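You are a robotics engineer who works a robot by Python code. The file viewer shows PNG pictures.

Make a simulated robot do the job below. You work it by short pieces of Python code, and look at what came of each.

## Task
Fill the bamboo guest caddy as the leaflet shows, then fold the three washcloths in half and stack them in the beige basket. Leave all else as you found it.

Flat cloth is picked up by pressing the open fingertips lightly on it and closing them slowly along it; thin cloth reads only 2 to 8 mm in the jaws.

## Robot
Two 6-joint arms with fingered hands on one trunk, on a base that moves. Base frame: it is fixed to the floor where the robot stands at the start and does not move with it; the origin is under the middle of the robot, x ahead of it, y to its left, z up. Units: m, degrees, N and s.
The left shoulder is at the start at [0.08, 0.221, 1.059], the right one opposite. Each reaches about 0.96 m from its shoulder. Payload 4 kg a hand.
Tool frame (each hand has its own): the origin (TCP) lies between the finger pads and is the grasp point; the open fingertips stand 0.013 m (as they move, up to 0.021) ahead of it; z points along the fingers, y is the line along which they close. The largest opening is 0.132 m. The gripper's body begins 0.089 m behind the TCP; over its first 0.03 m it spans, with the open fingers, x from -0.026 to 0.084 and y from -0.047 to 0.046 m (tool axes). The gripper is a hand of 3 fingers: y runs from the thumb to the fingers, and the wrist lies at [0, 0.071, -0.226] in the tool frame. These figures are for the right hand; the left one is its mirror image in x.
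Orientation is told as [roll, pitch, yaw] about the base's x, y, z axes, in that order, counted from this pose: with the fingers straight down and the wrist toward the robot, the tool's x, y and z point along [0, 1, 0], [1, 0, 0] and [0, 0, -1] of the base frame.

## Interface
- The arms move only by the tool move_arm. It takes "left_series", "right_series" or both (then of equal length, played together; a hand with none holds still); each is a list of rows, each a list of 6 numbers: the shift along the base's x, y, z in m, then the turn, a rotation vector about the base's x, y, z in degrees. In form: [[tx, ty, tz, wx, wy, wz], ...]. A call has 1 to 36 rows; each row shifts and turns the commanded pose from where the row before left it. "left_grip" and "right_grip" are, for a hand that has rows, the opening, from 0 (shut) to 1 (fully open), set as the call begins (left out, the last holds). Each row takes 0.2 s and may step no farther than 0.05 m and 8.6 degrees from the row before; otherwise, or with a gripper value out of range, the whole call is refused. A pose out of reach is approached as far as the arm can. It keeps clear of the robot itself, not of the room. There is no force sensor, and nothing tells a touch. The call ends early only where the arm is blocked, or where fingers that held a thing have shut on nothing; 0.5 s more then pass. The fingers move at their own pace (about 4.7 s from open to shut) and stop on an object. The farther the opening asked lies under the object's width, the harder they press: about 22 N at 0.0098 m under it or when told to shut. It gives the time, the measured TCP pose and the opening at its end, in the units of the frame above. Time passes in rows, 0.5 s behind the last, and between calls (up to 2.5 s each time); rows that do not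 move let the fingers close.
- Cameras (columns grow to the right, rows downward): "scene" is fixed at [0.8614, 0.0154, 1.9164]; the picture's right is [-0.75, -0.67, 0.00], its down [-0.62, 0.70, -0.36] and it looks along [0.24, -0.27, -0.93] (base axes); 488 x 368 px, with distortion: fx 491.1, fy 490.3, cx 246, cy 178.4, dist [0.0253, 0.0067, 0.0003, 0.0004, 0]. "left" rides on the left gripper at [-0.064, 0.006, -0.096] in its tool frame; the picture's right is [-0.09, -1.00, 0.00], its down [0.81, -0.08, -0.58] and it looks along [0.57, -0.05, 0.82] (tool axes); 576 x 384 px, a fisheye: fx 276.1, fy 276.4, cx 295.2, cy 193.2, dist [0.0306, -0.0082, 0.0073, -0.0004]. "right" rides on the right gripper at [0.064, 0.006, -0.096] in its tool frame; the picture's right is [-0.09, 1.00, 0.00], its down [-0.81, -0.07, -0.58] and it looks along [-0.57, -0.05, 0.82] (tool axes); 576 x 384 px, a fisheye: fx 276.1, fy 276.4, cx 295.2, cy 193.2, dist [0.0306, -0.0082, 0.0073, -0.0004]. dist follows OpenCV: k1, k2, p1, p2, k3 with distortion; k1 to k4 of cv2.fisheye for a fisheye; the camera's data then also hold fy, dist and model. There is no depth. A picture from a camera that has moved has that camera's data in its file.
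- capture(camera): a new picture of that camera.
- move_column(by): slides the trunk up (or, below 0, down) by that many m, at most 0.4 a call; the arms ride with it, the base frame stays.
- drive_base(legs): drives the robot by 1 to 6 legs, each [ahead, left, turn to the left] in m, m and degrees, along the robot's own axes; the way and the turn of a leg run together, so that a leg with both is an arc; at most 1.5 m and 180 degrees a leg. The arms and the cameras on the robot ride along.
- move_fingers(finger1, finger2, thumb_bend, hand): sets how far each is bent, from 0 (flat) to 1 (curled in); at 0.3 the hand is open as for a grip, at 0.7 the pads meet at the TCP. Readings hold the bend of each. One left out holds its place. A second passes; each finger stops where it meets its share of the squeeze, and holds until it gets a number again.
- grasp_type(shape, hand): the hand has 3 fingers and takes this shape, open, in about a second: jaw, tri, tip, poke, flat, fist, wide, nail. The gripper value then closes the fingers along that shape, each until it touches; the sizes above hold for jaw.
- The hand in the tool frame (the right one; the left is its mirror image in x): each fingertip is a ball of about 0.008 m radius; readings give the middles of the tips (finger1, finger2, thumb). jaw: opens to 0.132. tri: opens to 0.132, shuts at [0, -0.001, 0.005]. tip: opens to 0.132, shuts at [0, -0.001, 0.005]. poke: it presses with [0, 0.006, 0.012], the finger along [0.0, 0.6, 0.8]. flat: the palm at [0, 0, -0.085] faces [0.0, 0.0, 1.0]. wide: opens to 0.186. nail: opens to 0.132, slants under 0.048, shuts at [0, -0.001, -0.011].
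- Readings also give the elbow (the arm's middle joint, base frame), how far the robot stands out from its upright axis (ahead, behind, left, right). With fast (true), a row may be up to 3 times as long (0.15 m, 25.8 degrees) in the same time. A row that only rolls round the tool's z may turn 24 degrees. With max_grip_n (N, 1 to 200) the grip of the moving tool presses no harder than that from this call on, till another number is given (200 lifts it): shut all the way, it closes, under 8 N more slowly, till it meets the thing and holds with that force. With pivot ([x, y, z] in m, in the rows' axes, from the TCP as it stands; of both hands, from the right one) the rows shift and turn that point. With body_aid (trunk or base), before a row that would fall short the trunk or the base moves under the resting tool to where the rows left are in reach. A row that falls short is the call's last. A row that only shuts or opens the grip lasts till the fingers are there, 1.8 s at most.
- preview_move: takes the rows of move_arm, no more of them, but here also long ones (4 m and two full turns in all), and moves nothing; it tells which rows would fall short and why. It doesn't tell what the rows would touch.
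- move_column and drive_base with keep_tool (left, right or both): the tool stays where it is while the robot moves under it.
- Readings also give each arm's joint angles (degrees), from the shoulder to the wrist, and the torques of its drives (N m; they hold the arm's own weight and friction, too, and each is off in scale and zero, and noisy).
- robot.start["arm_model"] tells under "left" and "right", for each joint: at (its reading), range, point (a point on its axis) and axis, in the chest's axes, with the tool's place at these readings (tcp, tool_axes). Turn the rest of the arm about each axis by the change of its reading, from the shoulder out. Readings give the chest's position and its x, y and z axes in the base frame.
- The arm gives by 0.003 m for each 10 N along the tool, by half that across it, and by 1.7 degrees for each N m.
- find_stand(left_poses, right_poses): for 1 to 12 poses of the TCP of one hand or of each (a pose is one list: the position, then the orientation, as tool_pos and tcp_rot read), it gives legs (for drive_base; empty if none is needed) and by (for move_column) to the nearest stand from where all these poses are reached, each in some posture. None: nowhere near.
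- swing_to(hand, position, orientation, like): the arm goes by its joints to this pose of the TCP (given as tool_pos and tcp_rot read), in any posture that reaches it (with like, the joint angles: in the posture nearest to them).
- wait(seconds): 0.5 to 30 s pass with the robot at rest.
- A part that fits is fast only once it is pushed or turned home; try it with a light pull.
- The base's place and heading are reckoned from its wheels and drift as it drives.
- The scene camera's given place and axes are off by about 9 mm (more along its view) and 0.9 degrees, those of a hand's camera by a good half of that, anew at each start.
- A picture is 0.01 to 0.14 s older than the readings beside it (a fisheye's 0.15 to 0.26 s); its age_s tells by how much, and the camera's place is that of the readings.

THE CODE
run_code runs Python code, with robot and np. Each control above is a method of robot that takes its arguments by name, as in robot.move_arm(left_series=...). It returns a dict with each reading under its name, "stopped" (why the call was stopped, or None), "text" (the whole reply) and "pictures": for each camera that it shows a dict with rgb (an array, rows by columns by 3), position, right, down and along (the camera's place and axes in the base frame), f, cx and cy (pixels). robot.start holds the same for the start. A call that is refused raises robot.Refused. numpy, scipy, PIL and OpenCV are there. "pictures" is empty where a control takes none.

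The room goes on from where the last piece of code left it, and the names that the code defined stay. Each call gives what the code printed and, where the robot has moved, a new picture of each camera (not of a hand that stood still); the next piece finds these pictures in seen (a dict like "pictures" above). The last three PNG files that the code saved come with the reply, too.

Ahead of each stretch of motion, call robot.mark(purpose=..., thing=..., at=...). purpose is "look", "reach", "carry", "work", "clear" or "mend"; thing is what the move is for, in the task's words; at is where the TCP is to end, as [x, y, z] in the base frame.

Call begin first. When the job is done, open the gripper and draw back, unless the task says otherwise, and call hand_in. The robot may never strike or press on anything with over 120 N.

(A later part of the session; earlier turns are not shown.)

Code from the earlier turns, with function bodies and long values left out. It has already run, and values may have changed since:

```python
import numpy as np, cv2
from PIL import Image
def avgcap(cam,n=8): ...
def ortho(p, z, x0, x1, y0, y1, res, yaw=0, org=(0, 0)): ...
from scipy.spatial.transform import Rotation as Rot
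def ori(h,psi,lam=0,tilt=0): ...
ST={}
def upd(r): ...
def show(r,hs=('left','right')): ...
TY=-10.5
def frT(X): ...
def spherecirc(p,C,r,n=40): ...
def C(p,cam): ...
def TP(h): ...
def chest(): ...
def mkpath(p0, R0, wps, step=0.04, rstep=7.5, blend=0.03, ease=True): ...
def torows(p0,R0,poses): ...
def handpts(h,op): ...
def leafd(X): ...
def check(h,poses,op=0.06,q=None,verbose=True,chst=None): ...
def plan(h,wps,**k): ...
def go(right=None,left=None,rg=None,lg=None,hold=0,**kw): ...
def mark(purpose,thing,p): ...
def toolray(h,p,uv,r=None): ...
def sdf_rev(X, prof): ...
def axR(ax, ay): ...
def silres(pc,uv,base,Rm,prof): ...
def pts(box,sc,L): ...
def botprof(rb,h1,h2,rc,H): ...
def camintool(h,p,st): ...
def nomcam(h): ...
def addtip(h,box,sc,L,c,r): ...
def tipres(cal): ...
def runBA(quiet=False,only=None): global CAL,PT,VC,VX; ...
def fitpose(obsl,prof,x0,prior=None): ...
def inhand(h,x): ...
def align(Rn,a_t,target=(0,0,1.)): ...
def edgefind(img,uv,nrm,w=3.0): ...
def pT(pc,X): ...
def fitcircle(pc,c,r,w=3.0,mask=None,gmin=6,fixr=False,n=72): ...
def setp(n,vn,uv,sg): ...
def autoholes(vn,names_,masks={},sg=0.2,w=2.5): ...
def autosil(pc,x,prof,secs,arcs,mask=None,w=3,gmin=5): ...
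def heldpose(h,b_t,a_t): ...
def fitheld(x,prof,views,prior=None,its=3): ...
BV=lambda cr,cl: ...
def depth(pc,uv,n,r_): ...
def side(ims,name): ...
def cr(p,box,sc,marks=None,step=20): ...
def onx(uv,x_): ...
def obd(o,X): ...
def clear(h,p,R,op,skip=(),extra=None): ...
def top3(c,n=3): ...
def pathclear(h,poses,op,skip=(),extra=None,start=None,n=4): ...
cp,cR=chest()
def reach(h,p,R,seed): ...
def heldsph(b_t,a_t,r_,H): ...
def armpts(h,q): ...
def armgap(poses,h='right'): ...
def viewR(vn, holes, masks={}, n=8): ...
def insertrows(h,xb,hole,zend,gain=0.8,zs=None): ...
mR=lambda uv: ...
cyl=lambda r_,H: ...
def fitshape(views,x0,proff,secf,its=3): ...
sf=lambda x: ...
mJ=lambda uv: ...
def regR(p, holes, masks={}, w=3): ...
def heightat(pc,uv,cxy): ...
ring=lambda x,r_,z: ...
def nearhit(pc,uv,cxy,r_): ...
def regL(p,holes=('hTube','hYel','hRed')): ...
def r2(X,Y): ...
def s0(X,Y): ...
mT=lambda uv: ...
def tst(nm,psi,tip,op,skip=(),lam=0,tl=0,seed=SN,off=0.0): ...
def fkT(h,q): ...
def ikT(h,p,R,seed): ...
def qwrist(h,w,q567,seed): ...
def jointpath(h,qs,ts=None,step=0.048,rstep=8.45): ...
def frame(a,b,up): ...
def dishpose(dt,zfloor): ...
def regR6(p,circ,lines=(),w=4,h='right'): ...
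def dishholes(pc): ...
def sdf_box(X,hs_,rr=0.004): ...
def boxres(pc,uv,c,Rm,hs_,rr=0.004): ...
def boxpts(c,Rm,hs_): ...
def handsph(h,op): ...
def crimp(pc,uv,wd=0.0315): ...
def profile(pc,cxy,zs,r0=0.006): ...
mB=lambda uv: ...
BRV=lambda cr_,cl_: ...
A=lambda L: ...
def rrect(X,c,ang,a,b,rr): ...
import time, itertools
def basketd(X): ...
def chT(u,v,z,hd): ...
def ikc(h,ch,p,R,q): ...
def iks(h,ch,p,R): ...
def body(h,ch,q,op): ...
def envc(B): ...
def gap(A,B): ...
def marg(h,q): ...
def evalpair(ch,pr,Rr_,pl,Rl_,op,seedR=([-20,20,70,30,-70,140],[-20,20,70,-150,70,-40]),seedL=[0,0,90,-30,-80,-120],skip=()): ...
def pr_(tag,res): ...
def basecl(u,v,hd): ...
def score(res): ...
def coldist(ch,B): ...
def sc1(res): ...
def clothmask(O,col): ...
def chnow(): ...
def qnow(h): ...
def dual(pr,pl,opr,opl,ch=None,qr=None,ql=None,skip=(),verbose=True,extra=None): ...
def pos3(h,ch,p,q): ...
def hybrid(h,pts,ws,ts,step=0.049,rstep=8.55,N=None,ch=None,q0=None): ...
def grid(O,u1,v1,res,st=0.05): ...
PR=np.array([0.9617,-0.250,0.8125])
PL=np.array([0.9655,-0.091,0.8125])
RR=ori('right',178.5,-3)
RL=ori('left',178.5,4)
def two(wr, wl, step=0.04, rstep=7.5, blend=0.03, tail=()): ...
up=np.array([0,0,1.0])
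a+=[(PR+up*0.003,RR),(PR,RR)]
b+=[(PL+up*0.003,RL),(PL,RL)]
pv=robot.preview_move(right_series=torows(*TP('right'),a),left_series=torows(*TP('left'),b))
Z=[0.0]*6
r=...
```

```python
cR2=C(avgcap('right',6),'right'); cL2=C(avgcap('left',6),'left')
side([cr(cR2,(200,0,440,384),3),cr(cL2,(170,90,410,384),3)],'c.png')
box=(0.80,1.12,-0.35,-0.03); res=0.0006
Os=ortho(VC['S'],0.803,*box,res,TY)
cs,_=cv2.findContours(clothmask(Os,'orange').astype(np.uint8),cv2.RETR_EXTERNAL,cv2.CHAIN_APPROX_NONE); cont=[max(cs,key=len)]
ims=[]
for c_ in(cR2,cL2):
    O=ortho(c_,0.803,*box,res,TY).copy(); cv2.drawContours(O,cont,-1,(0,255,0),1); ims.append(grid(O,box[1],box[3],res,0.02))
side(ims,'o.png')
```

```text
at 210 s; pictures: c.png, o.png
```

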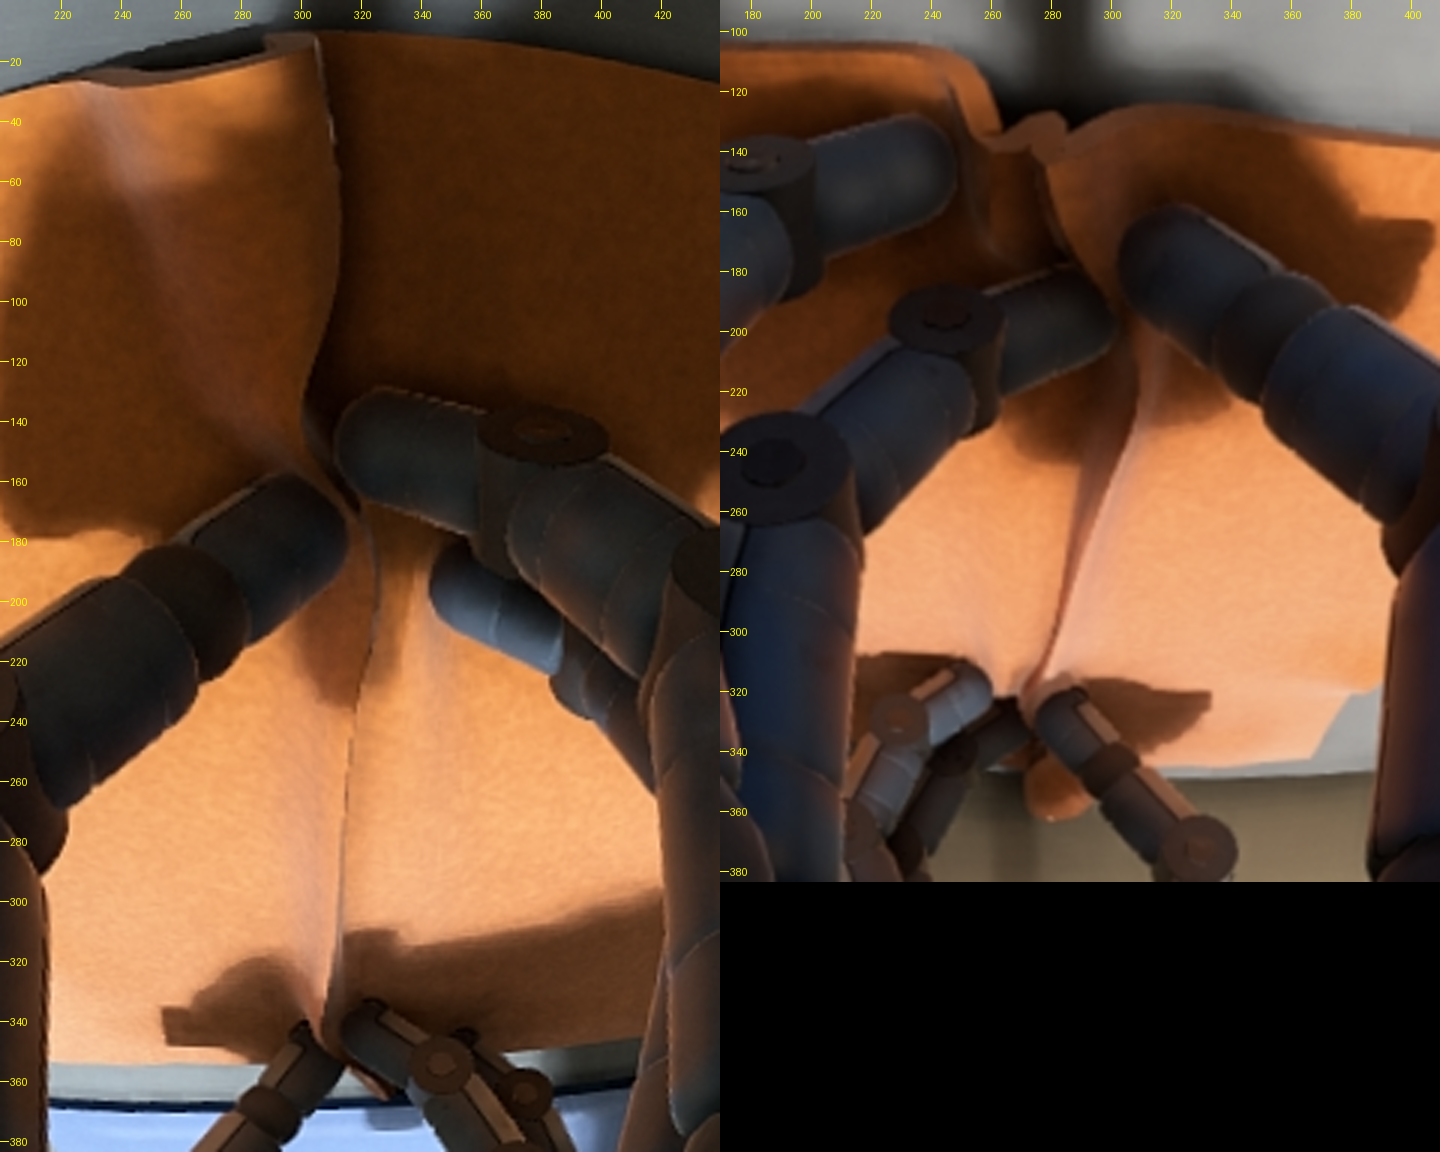

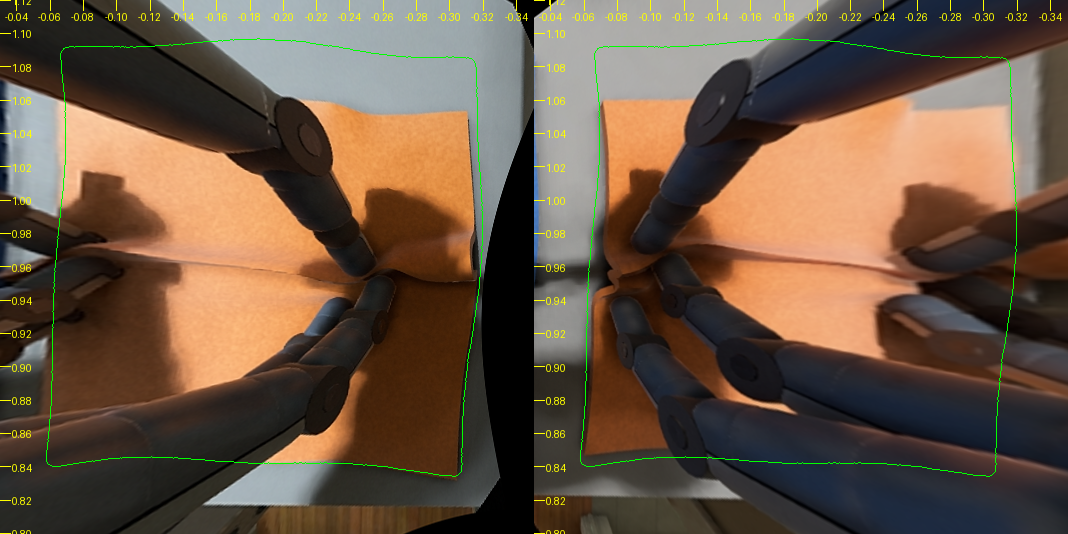

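```python
mark('mend','orange washcloth',PR)
def rel(dp=(0,0,0),w=(0,0,0)): return np.r_[frT(np.array(dp,float)),frT(np.array(w,float))].round(5).tolist()
def drot(Ra,Rb): return np.degrees(Rot.from_matrix(Rb@Ra.T).as_rotvec())
RR2=ori('right',178.5,-2); RL2=ori('left',178.5,1)
r=upd(robot.move_arm(right_series=[rel((0,0,0.0005),drot(RR,RR2))]+[Z]*7,left_series=[rel((0,0,0.0008),drot(RL,RL2))]+[Z]*7,right_grip=0.054/0.132,left_grip=0.056/0.132,max_grip_n=200)); show(r)
def tips():
    for h in('right','left'):
        p,R=TP(h); print(h,p.round(4),(p+np.array(ST[h+'_fingertips'])@R.T).round(4).tolist(),ST[h+'_bend'])
tips()
def oview(box,res,z=0.803,cont=None,st=0.02,name='o.png'):
    global cR,cL
    cR=C(avgcap('right',4),'right'); cL=C(avgcap('left',4),'left'); ims=[]
    for c_ in(cR,cL):
        O=ortho(c_,z,*box,res,TY).copy()
        if cont is not None: cv2.drawContours(O,cont,-1,(0,255,0),1)
        ims.append(grid(O,box[1],box[3],res,st))
    side(ims,name)
oview(box,res,cont=cont)
```

```text
t 212.6 stopped None
left [0.9318, -0.2656, 0.8163] [1.1, 0.1, 168.2] open 0.0289 q [-58.3, 4.5, 0.0, 89.0, -39.3, -85.0, -99.6]
right [0.9008, -0.4212, 0.8152] [2.2, 0.0, 167.8] open 0.0587 q [10.5, -15.7, 0.0, 109.2, 21.1, -58.8, 142.6]
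base [0.6827, 0.0212, -32.9] chest [0.6846, 0.022, 1.4298] out [0.5, 0.29, 0.32, 0.34]
right [ 0.9625 -0.25    0.8152] [[0.9264, -0.261, 0.8098], [0.9229, -0.2364, 0.8095], [1.0008, -0.2508, 0.8112]] [0.53, 0.51, 0.53]
left [ 0.9646 -0.0913  0.8163] [[0.9472, -0.0783, 0.8119], [0.9417, -0.1029, 0.8111], [0.9877, -0.0918, 0.8136]] [0.64, 0.61, 0.61]
at 213 s; pictures: scene, right, left, o.png
```

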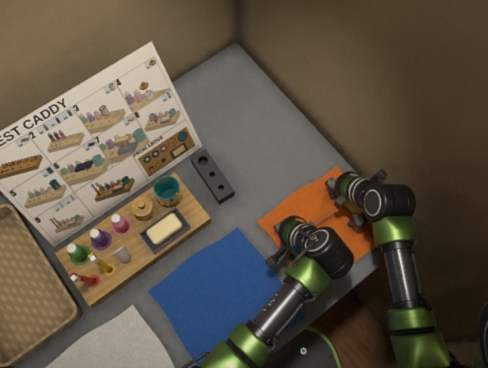

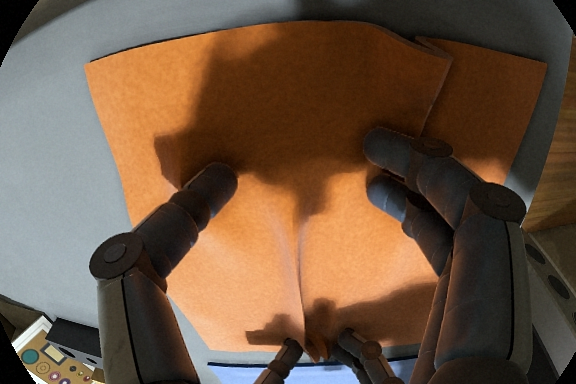

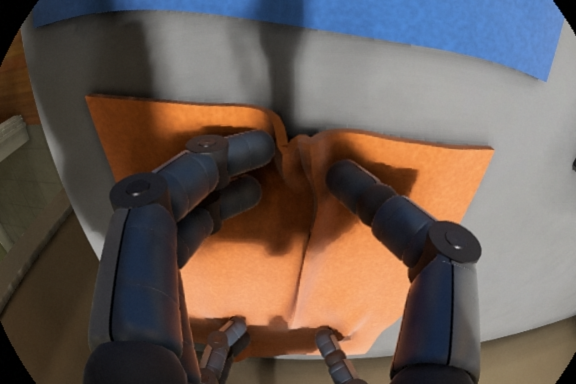

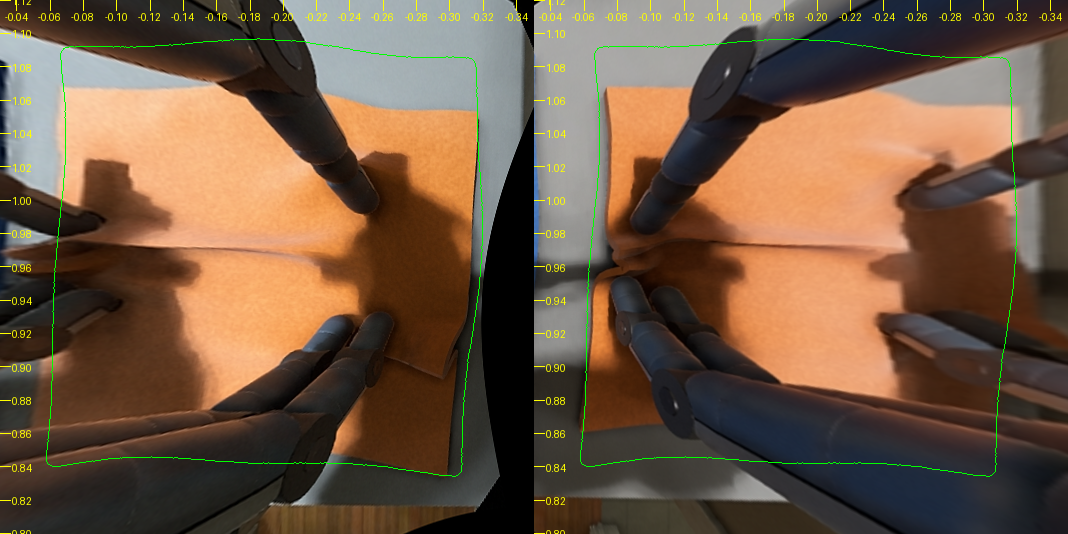

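```python
cR=C(avgcap('right',6),'right'); cL=C(avgcap('left',6),'left')
def gam(im,g=0.7): return (255*(im/255.0)**g).astype(np.uint8)
Image.fromarray(gam(cv2.resize(cR['rgb'],None,fx=2.2,fy=2.2,interpolation=cv2.INTER_CUBIC))).save('r.png')
Image.fromarray(gam(cv2.resize(cL['rgb'],None,fx=2.2,fy=2.2,interpolation=cv2.INTER_CUBIC))).save('l.png')
print(r['text'][:1800])
```

```text
time_s: 212.6
left_tool_pos: [0.9318, -0.2656, 0.8163]
left_tcp_rot: [1.1, 0.1, 168.2]
left_opening: 0.0289
left_shape: jaw
left_bend: [0.64, 0.61, 0.61]
left_fingertips: [[-0.0127, 0.0177, 0.0041], [0.012, 0.0226, 0.0054], [-0.0001, -0.0231, 0.0027]]
left_joint angles: [-58.3, 4.5, 0.0, 89.0, -39.3, -85.0, -99.6]
left_joint torques: [-1.12, 7.71, -1.76, 7.71, -0.82, 0.23, -0.18]
left_elbow: [0.87, 0.098, 1.059]
right_tool_pos: [0.9008, -0.4212, 0.8152]
right_tcp_rot: [2.2, 0.0, 167.8]
right_opening: 0.0587
right_shape: jaw
right_bend: [0.53, 0.51, 0.53]
right_fingertips: [[0.0119, 0.0357, 0.0059], [-0.0126, 0.04, 0.0052], [-0.0005, -0.0383, 0.004]]
right_joint angles: [10.5, -15.7, 0.0, 109.2, 21.1, -58.8, 142.6]
right_joint torques: [0.66, 0.74, 0.38, 6.91, -0.39, -0.32, 0.0]
right_elbow: [0.584, -0.161, 1.059]
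left joints allow a turn about the tool's z of: [60.0, -50.0]
right joints allow a turn about the tool's z of: [20.0, -90.0]
trunk travel left (down, up): [-0.682, 0.158]
robot x, y, heading: [0.6827, 0.0212, -32.9]
stands out: [0.5, 0.29, 0.32, 0.34]
chest position: [0.6846, 0.022, 1.4298]
chest axes: [[0.8391, -0.5439, -0.0009], [0.5439, 0.8391, 0.0005], [0.0005, -0.0009, 1.0]]
at 213 s; pictures: r.png, l.png
```

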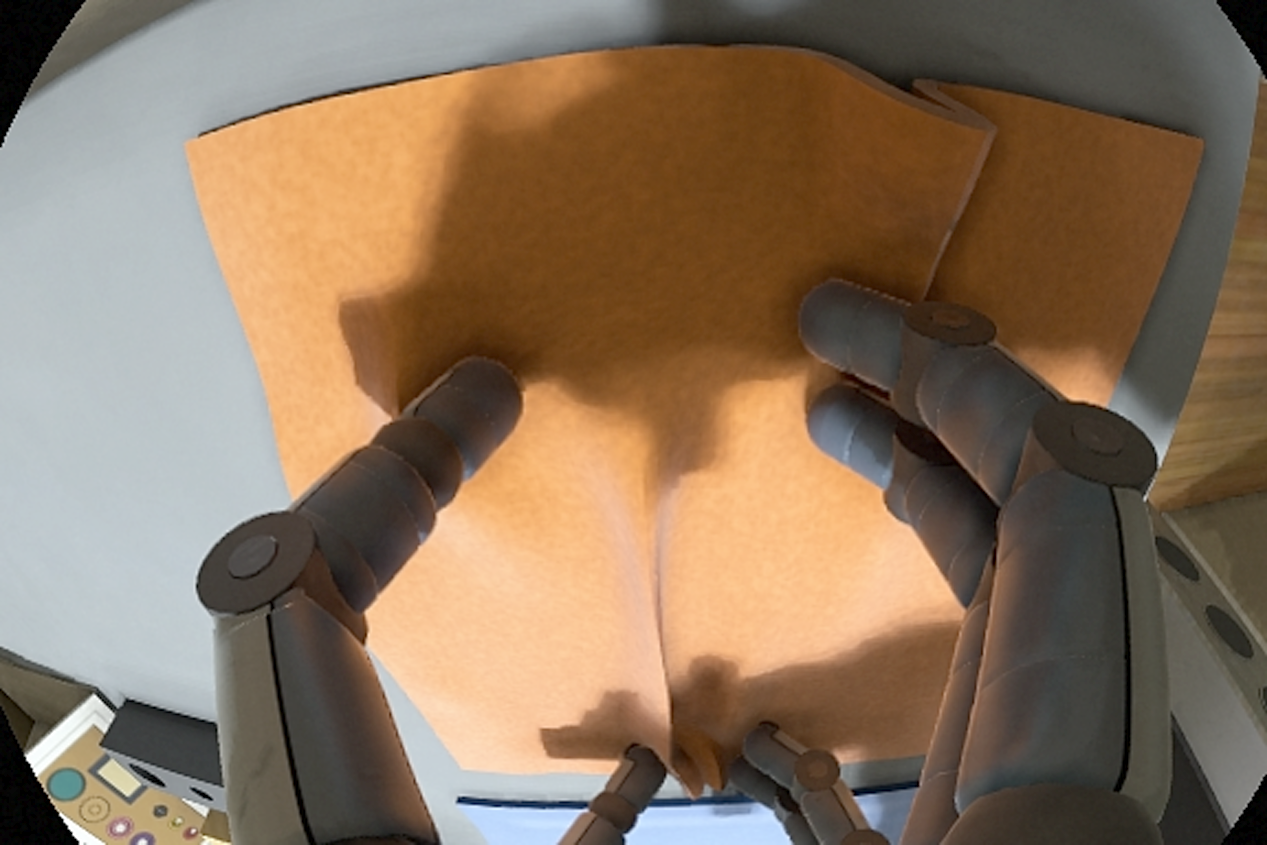

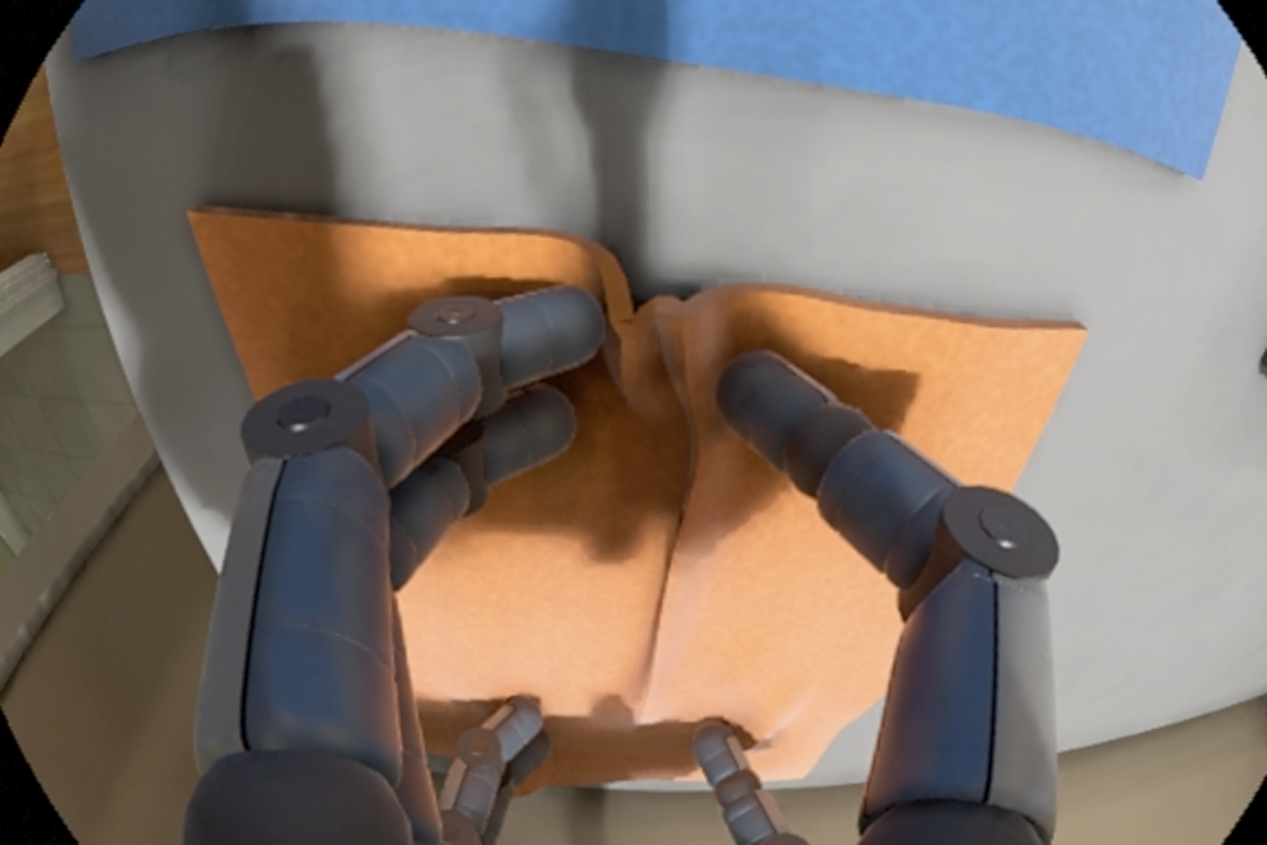

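```python
mark('work','orange washcloth',PR)
r=upd(robot.move_arm(right_series=[Z]*11,left_series=[Z]*11,right_grip=0,left_grip=0)); show(r); tips()
oview(box,res,cont=cont)
```

```text
t 219.8 stopped None
left [0.931, -0.2658, 0.8165] [1.2, 0.1, 168.1] open 0.0123 q [-58.3, 4.5, 0.0, 89.0, -39.3, -85.0, -99.7]
right [0.8997, -0.4207, 0.815] [2.1, -0.1, 167.8] open 0.0536 q [10.5, -15.8, 0.0, 109.2, 21.1, -58.9, 142.6]
base [0.6827, 0.0212, -32.9] chest [0.684, 0.0221, 1.4298] out [0.5, 0.29, 0.32, 0.34]
right [ 0.9613 -0.2497  0.815 ] [[0.9251, -0.2615, 0.8085], [0.9272, -0.237, 0.8092], [0.9975, -0.2513, 0.8111]] [0.53, 0.54, 0.54]
left [ 0.9638 -0.0917  0.8165] [[0.9564, -0.0802, 0.8123], [0.9522, -0.1033, 0.8129], [0.9735, -0.0924, 0.8164]] [0.71, 0.68, 0.66]
at 220 s; pictures: scene, right, left, o.png
```

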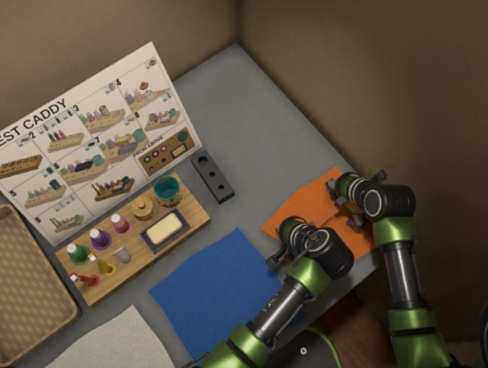

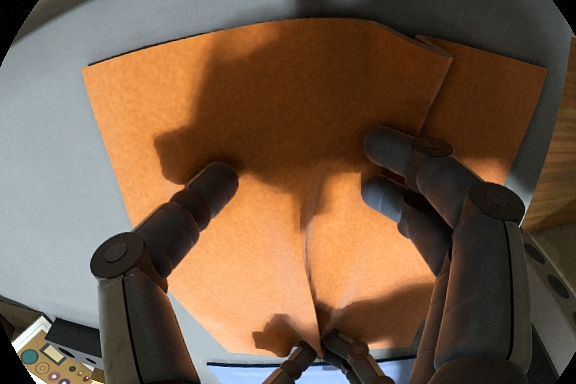

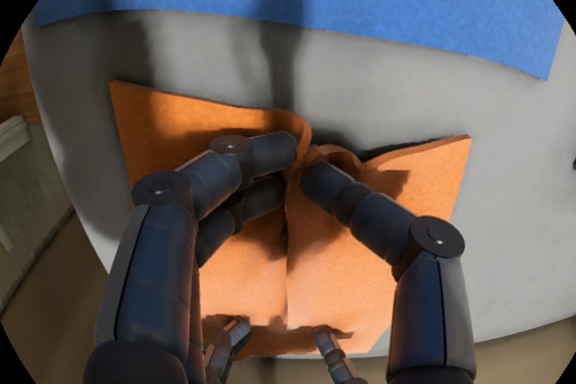

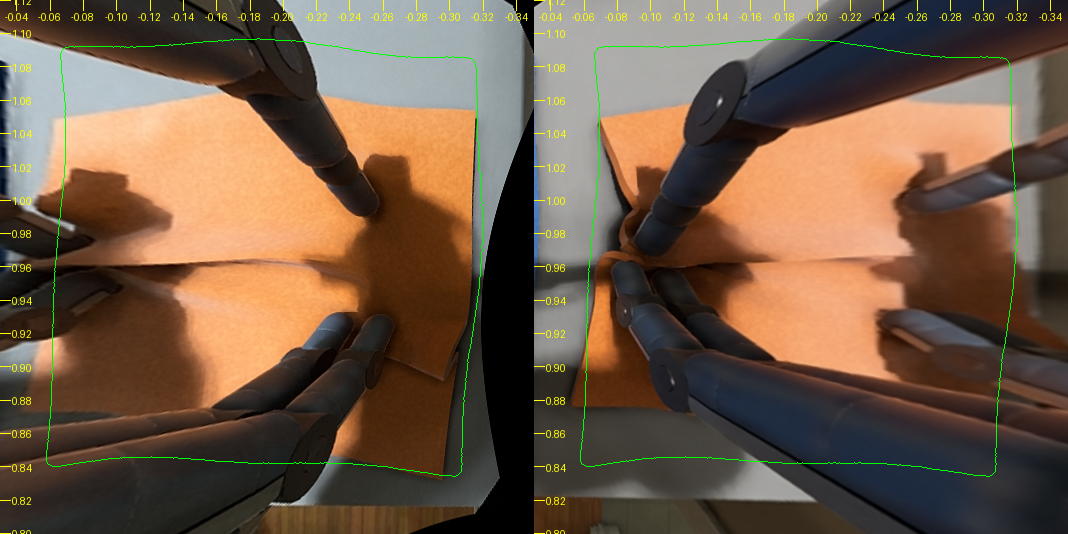

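```python
mark('mend','orange washcloth',(0.995,-0.25,0.825))
rows=[rel((d,0,0)) for d in (0.004,0.008,0.009,0.008,0.005)]+[rel((0,0,0.005)),rel((-0.002,0,0.008))]
r=upd(robot.move_arm(right_series=rows,right_grip=0.057/0.132)); show(r); tips(); print(r['right_joint torques'])
oview(box,res,cont=cont)
```

```text
t 221.9 stopped None
left [0.9315, -0.2657, 0.8163] [1.1, -0.1, 168.1] open 0.0122 q [-58.1, 4.5, 0.0, 89.1, -39.0, -85.0, -99.9]
right [0.9305, -0.4264, 0.8256] [2.2, -0.1, 167.9] open 0.0555 q [7.3, -11.8, 0.0, 107.6, 18.6, -60.0, 146.9]
base [0.6827, 0.0212, -32.9] chest [0.6842, 0.0218, 1.4297] out [0.52, 0.29, 0.32, 0.33]
right [ 0.9926 -0.2497  0.8256] [[0.9566, -0.2614, 0.8201], [0.9565, -0.2363, 0.8196], [1.0297, -0.2514, 0.8211]] [0.53, 0.53, 0.53]
left [ 0.9643 -0.0915  0.8163] [[0.9569, -0.08, 0.8122], [0.9529, -0.1033, 0.8123], [0.974, -0.0922, 0.8162]] [0.71, 0.68, 0.67]
[0.02, 2.39, 0.15, 9.88, 0.23, 0.38, 0.06]
at 222 s; pictures: scene, right, o.png
```

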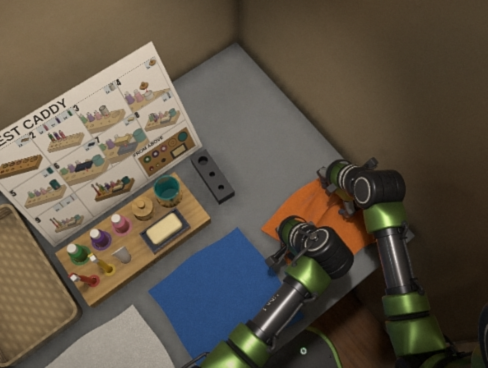

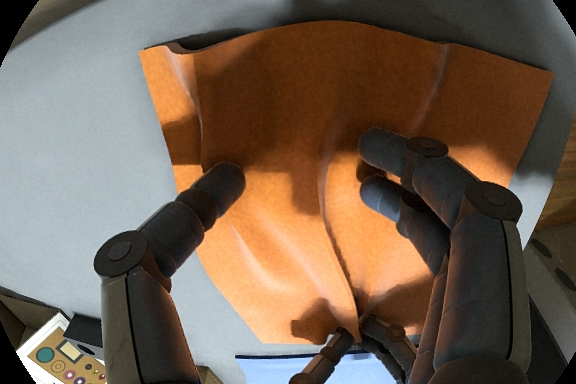

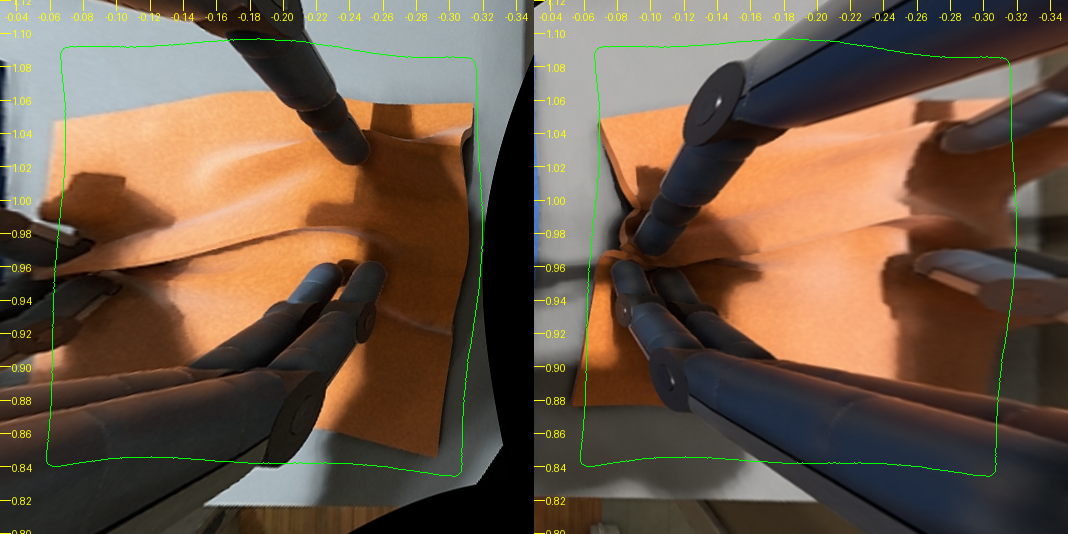

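```python
cR=C(avgcap('right',6),'right'); cL=C(avgcap('left',6),'left')
Image.fromarray(gam(cr(cR,(110,0,570,384),2.8),0.6)).save('r.png')
Image.fromarray(gam(cr(cL,(170,240,420,384),5),0.9)).save('l.png')
```

```text
at 222 s; pictures: r.png, l.png
```

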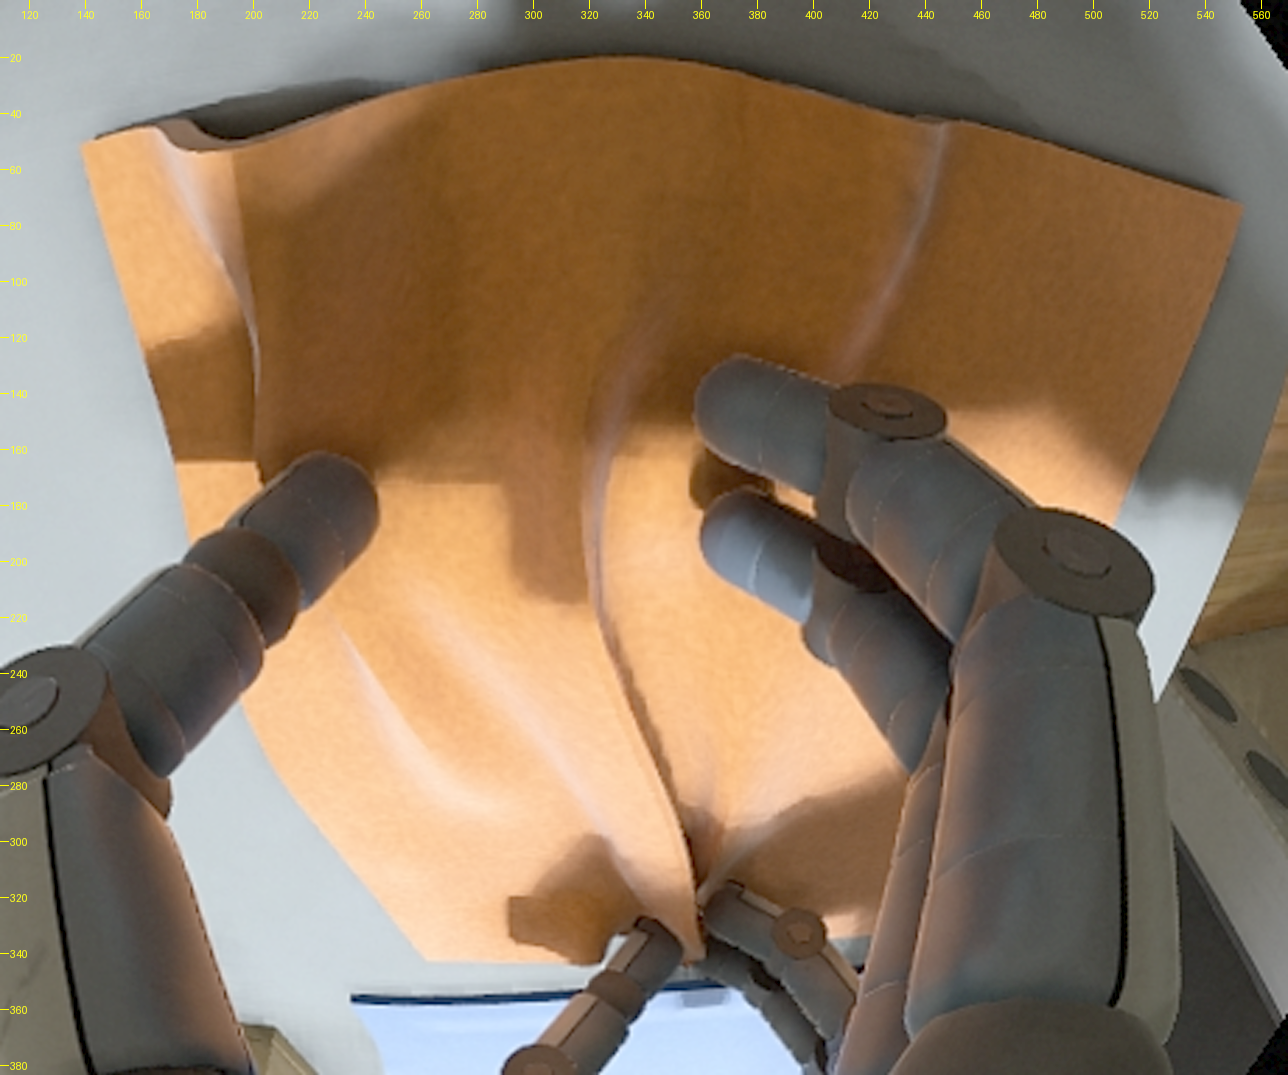

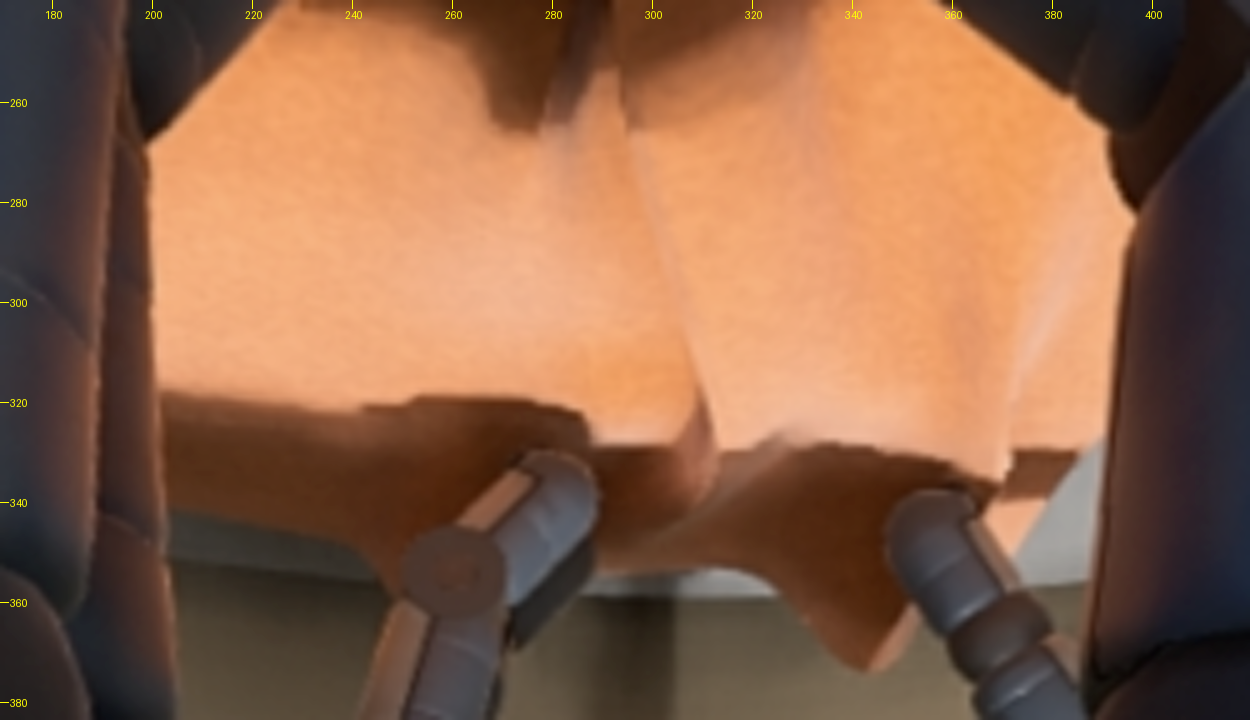

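```python
PR=np.array([0.970,-0.247,0.8142]); RR=ori('right',178.5,-0.7)
mark('reach','orange washcloth',PR)
a=[(PR+[0.014,-0.002,0.013],ori('right',178.5,-1.5)),(PR+[0.005,0,0.013],RR),(PR+[0,0,0.010],RR),(PR+up*0.005,RR),(PR+up*0.002,RR),(PR,RR)]
r=go(right=a,rg=0.036/0.132); tips(); print(r['right_joint torques'])
```

```text
t 223.5 stopped None
  right [ 0.9705 -0.2473  0.8164] err mm [ 0.5 -0.3  2.2] deg 0.41 open 0.0367 q [10.4, -14.5, 0.0, 108.2, 22.7, -59.8, 142.7]
right [ 0.9705 -0.2473  0.8164] [[0.945, -0.2589, 0.8117], [0.9441, -0.2355, 0.8112], [0.9969, -0.2482, 0.8127]] [0.59, 0.59, 0.59]
left [ 0.9642 -0.0915  0.8164] [[0.9568, -0.08, 0.8123], [0.9528, -0.1033, 0.8124], [0.9739, -0.0923, 0.8163]] [0.71, 0.68, 0.67]
[0.33, 0.64, 0.16, 7.14, 0.47, 0.13, 0.13]
at 224 s; pictures: scene, right
```

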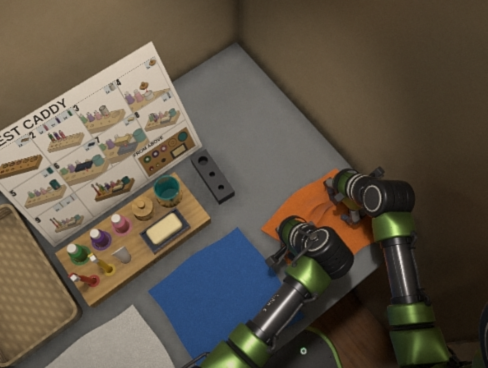

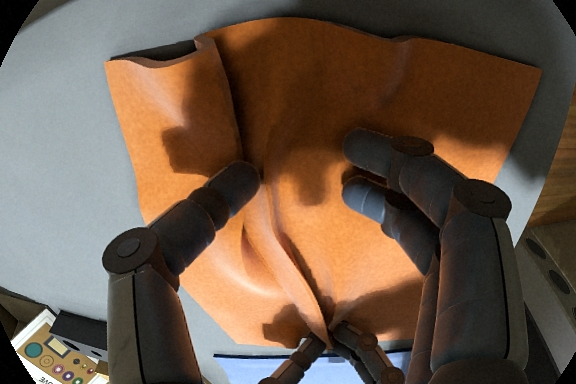

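```python
cRp,cLp=cR,cL
oview(box,res,cont=cont)
Image.fromarray(gam(cr(cR,(90,0,550,384),2.8),0.6)).save('r.png')
side([gam(cr(cLp,(200,270,400,384),4),0.9),gam(cr(cL,(200,270,400,384),4),0.9)],'l.png')
```

```text
at 224 s; pictures: o.png, r.png, l.png
```

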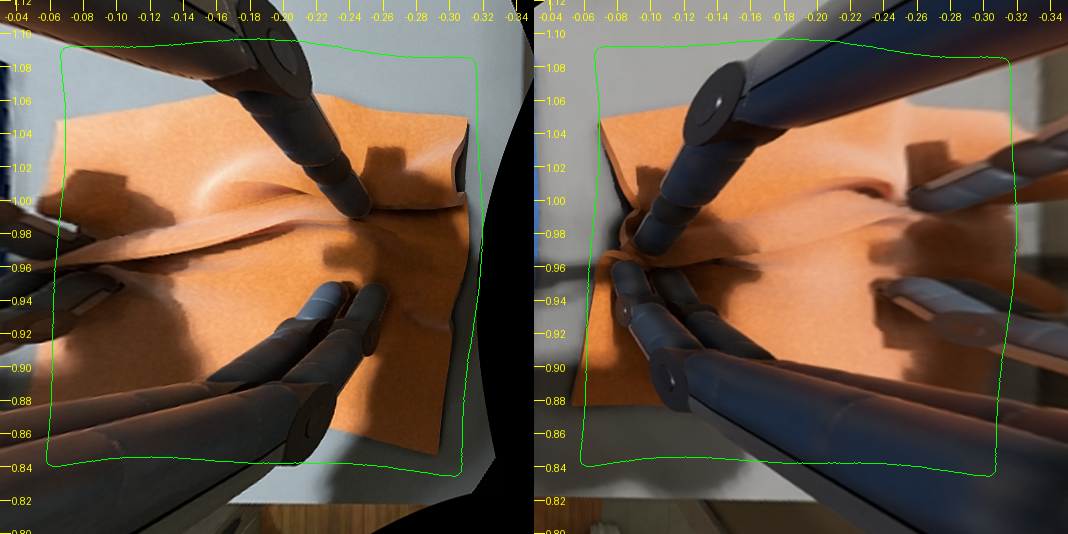

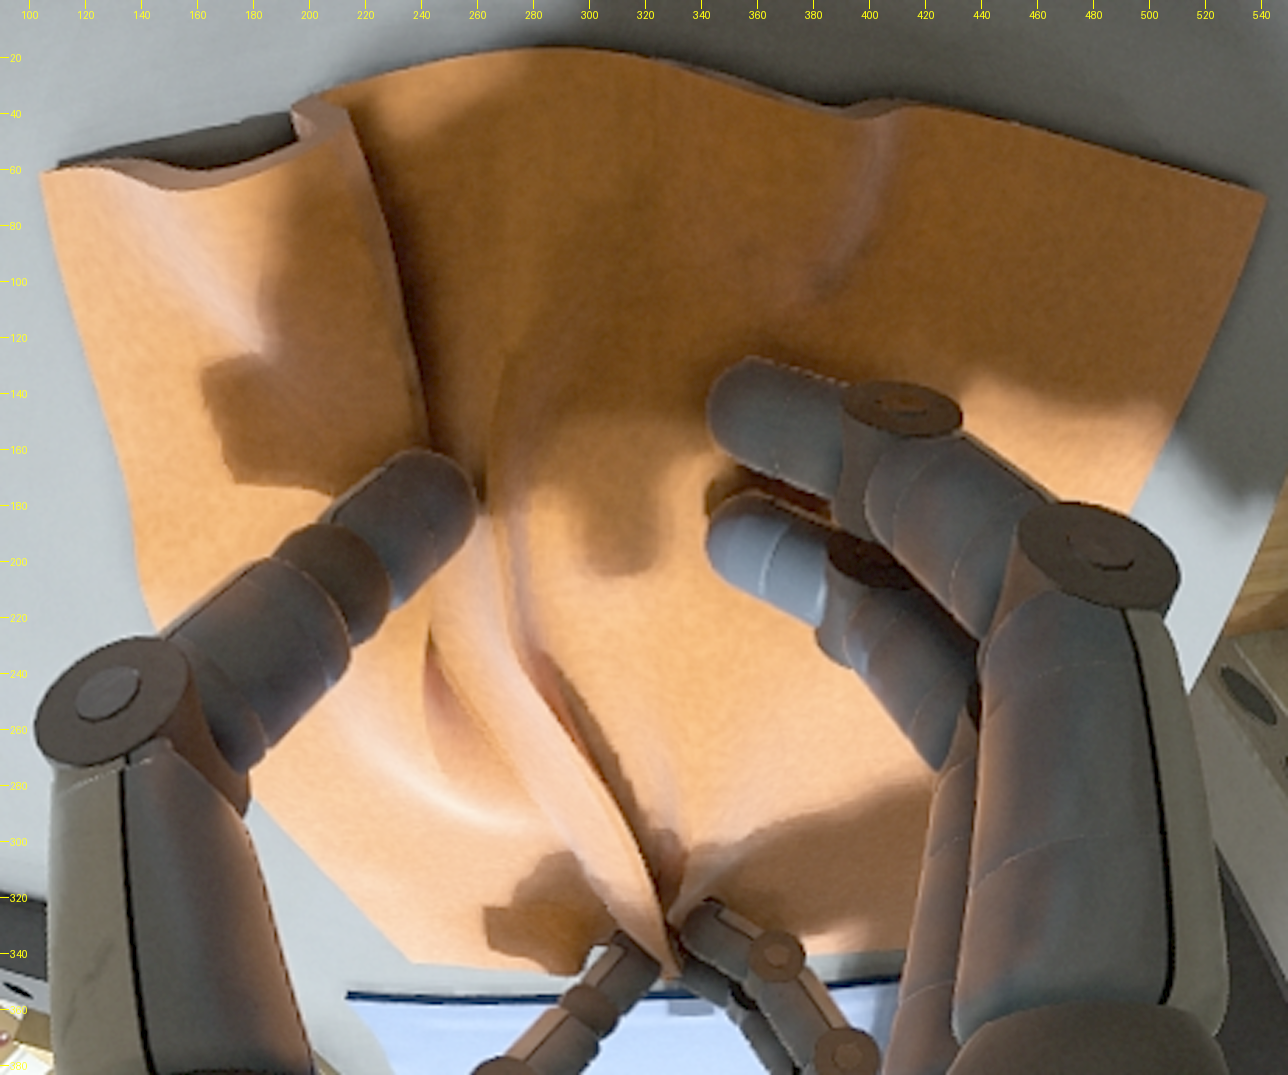

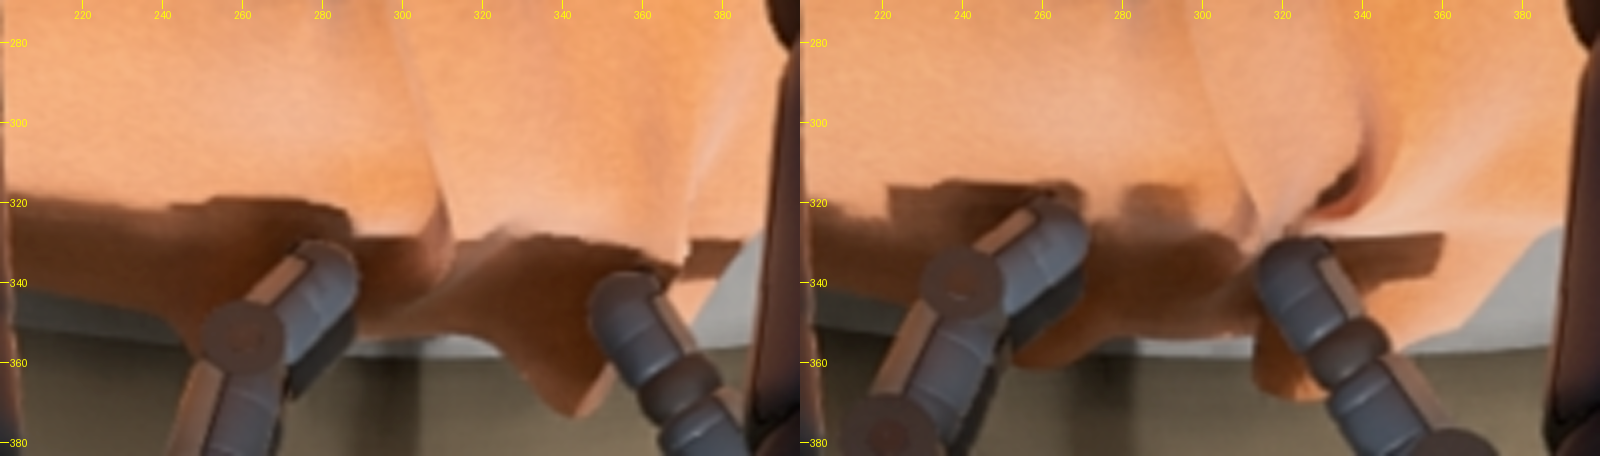

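```python
def ev2(ch,v,z,tilt,lr,ll,op,UN=1.177,UF=1.385,skip=()):
    return evalpair(ch,(UF,v,z),ori('right',-90,lr,tilt),(UN,v,z),ori('left',-90,ll,tilt),op,seedR=([0,40,50,30,-70,120],),skip=skip)
def sc2(res):
    r_=res[0]
    return min(r_['gap'],r_['R'][1]+0.01,r_['L'][1]+0.01,r_['colR'],r_['colL'],r_['mr']/300,r_['ml']/300)-10*(r_['er']+r_['el'])
KS={'K1':(0.47,1.10,(10,20,30,40),0.0),'K2':(0.503,1.035,(15,22,30),0.0),'K3':(0.387,0.925,(-12,-6,0),0.0),'K4':(0.478,0.828,(5,10,15),0.025)}
out=[]; t0=time.time()
for hd,bu,bv in [(35,0.76,0.06),(35,0.76,0.09),(30,0.78,0.10),(25,0.79,0.12),(40,0.75,0.08),(30,0.76,0.12)]:
  for z in (1.37,1.40,1.43):
   for lr,ll in ((-5,5),(-8,10)):
    ch=chT(bu,bv,z,hd); d={}
    for k,(v_,z_,ts,op) in KS.items():
        rs=[(ev2(ch,v_,z_,t_,lr,ll,op),t_) for t_ in ts]; b_=max(rs,key=lambda x:sc2(x[0])); d[k]=(sc2(b_[0]),b_[1],b_[0])
    out.append((min(x[0] for x in d.values()),(hd,bu,bv,z,lr,ll),d))
out.sort(key=lambda x:-x[0]); print(time.time()-t0)
for o in out[:4]:
    print(round(o[0],3),o[1],round(basecl(o[1][1],o[1][2],o[1][0]),3))
    for k,x in o[2].items(): pr_('  %s tilt %d'%(k,x[1]),x[2])
print([(round(o[0],3),o[1]) for o in out[4:16]])
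ch=chnow()
for z_ in (0.815,):
    pr_('near corners',evalpair(ch,(0.875,-0.247,z_),ori('right',173),(0.897,-0.05,z_),ori('left',173),0.03,seedR=([10,-16,108,21,-58,142],),seedL=[-58,3,90,-39,-82,-98]))
```

```text
2.5942587852478027
0.013 (35, 0.76, 0.06, 1.37, -5, 5) 0.047
  K1 tilt 30 er=0.0 el=0.0 qr=[-6, 38, 87, 47, -70, 135] ql=[-34, 25, 109, -73, -102, -128] mr=37 ml=13 gap=0.046 colR=0.217 colL=0.166 R=('back', 0.035) L=('wallL', 0.044)
  K2 tilt 30 er=0.0 el=0.0 qr=[-9, 37, 76, 49, -61, 128] ql=[-30, 20, 104, -69, -96, -119] mr=44 ml=19 gap=0.041 colR=0.212 colL=0.169 R=('wallL', 0.011) L=('wallL', 0.011)
  K3 tilt -12 er=0.0 el=0.0 qr=[-12, 39, 66, 16, -82, 137] ql=[-25, 18, 102, -28, -107, -110] mr=33 ml=8 gap=0.043 colR=0.212 colL=0.172 R=('leaf', 0.013) L=('rb2', 0.028)
  K4 tilt 10 er=0.0 el=0.0 qr=[-12, 41, 42, 40, -48, 117] ql=[-25, 14, 86, -48, -86, -100] mr=40 ml=29 gap=0.045 colR=0.215 colL=0.173 R=('basket', 0.003) L=('basket', 0.003)
0.013 (35, 0.76, 0.06, 1.37, -8, 10) 0.047
  K1 tilt 30 er=0.0 el=0.0 qr=[-7, 37, 88, 45, -70, 133] ql=[-34, 23, 111, -72, -100, -124] mr=39 ml=15 gap=0.052 colR=0.214 colL=0.165 R=('back', 0.039) L=('wallL', 0.044)
  K2 tilt 30 er=0.0 el=0.0 qr=[-9, 36, 78, 47, -60, 126] ql=[-29, 18, 107, -69, -94, -115] mr=46 ml=21 gap=0.046 colR=0.209 colL=0.169 R=('wallL', 0.011) L=('wallL', 0.011)
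  K3 tilt -12 er=0.0 el=0.0 qr=[-13, 38, 69, 13, -81, 137] ql=[-25, 15, 105, -26, -104, -108] mr=34 ml=11 gap=0.052 colR=0.208 colL=0.172 R=('leaf', 0.014) L=('rb2', 0.028)
  K4 tilt 10 er=0.0 el=0.0 qr=[-13, 39, 46, 38, -47, 117] ql=[-24, 11, 89, -48, -82, -97] mr=44 ml=33 gap=0.052 colR=0.21 colL=0.174 R=('basket', 0.003) L=('basket', 0.003)
0.013 (35, 0.76, 0.06, 1.4, -5, 5) 0.047
  K1 tilt 30 er=0.0 el=0.0 qr=[-6, 35, 85, 48, -68, 132] ql=[-34, 23, 107, -72, -100, -123] mr=40 ml=15 gap=0.042 colR=0.213 colL=0.166 R=('back', 0.035) L=('wallL', 0.044)
  K2 tilt 30 er=0.0 el=0.0 qr=[-9, 36, 73, 50, -58, 124] ql=[-30, 18, 102, -69, -94, -115] mr=48 ml=21 gap=0.038 colR=0.21 colL=0.169 R=('wallL', 0.011) L=('wallL', 0.011)
  K3 tilt -12 er=0.0 el=0.0 qr=[-12, 38, 63, 16, -77, 135] ql=[-25, 16, 99, -27, -103, -108] mr=37 ml=12 gap=0.042 colR=0.211 colL=0.172 R=('leaf', 0.013) L=('rb2', 0.028)
  K4 tilt 10 er=0.0 el=0.0 qr=[-12, 44, 31, 46, -42, 109] ql=[-25, 14, 81, -49, -82, -97] mr=29 ml=33 gap=0.05 colR=0.222 colL=0.173 R=('basket', 0.003) L=('basket', 0.003)
0.013 (35, 0.76, 0.06, 1.4, -8, 10) 0.047
  K1 tilt 30 er=0.0 el=0.0 qr=[-7, 35, 87, 46, -67, 130] ql=[-34, 21, 110, -72, -99, -119] mr=42 ml=16 gap=0.047 colR=0.21 colL=0.164 R=('back', 0.039) L=('wallL', 0.044)
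  K2 tilt 30 er=0.0 el=0.0 qr=[-9, 35, 75, 49, -57, 122] ql=[-29, 16, 104, -68, -93, -111] mr=50 ml=22 gap=0.043 colR=0.207 colL=0.169 R=('wallL', 0.011) L=('wallL', 0.011)
  K3 tilt -12 er=0.0 el=0.0 qr=[-13, 37, 65, 13, -76, 135] ql=[-25, 13, 102, -26, -99, -106] mr=37 ml=16 gap=0.05 colR=0.206 colL=0.173 R=('leaf', 0.014) L=('rb2', 0.028)
  K4 tilt 10 er=0.0 el=0.0 qr=[-13, 41, 36, 43, -42, 111] ql=[-24, 11, 85, -48, -79, -94] mr=34 ml=36 gap=0.056 colR=0.215 colL=0.174 R=('basket', 0.003) L=('basket', 0.003)
[(np.float64(0.013), (35, 0.76, 0.06, 1.43, -8, 10)), (np.float64(0.013), (35, 0.76, 0.09, 1.37, -5, 5)), (np.float64(0.013), (35, 0.76, 0.09, 1.37, -8, 10)), (np.float64(0.013), (35, 0.76, 0.09, 1.4, -5, 5)), (np.float64(0.013), (35, 0.76, 0.09, 1.4, -8, 10)), (np.float64(0.013), (35, 0.76, 0.09, 1.43, -5, 5)), (np.float64(0.013), (35, 0.76, 0.09, 1.43, -8, 10)), (np.float64(0.013), (30, 0.78, 0.1, 1.37, -5, 5)), (np.float64(0.013), (30, 0.78, 0.1, 1.37, -8, 10)), (np.float64(0.013), (30, 0.78, 0.1, 1.4, -5, 5)), (np.float64(0.013), (30, 0.78, 0.1, 1.4, -8, 10)), (np.float64(0.013), (30, 0.78, 0.1, 1.43, -5, 5))]
near corners er=0.0 el=0.0 qr=[23, -26, 116, 27, -60, 134] ql=[-67, -3, 97, -39, -88, -98] mr=31 ml=27 gap=0.046 colR=0.011 colL=0.126 R=('wallR', 0.013) L=('wallL', 0.16)
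at 224 s; pictures: none, as the robot has not moved
```

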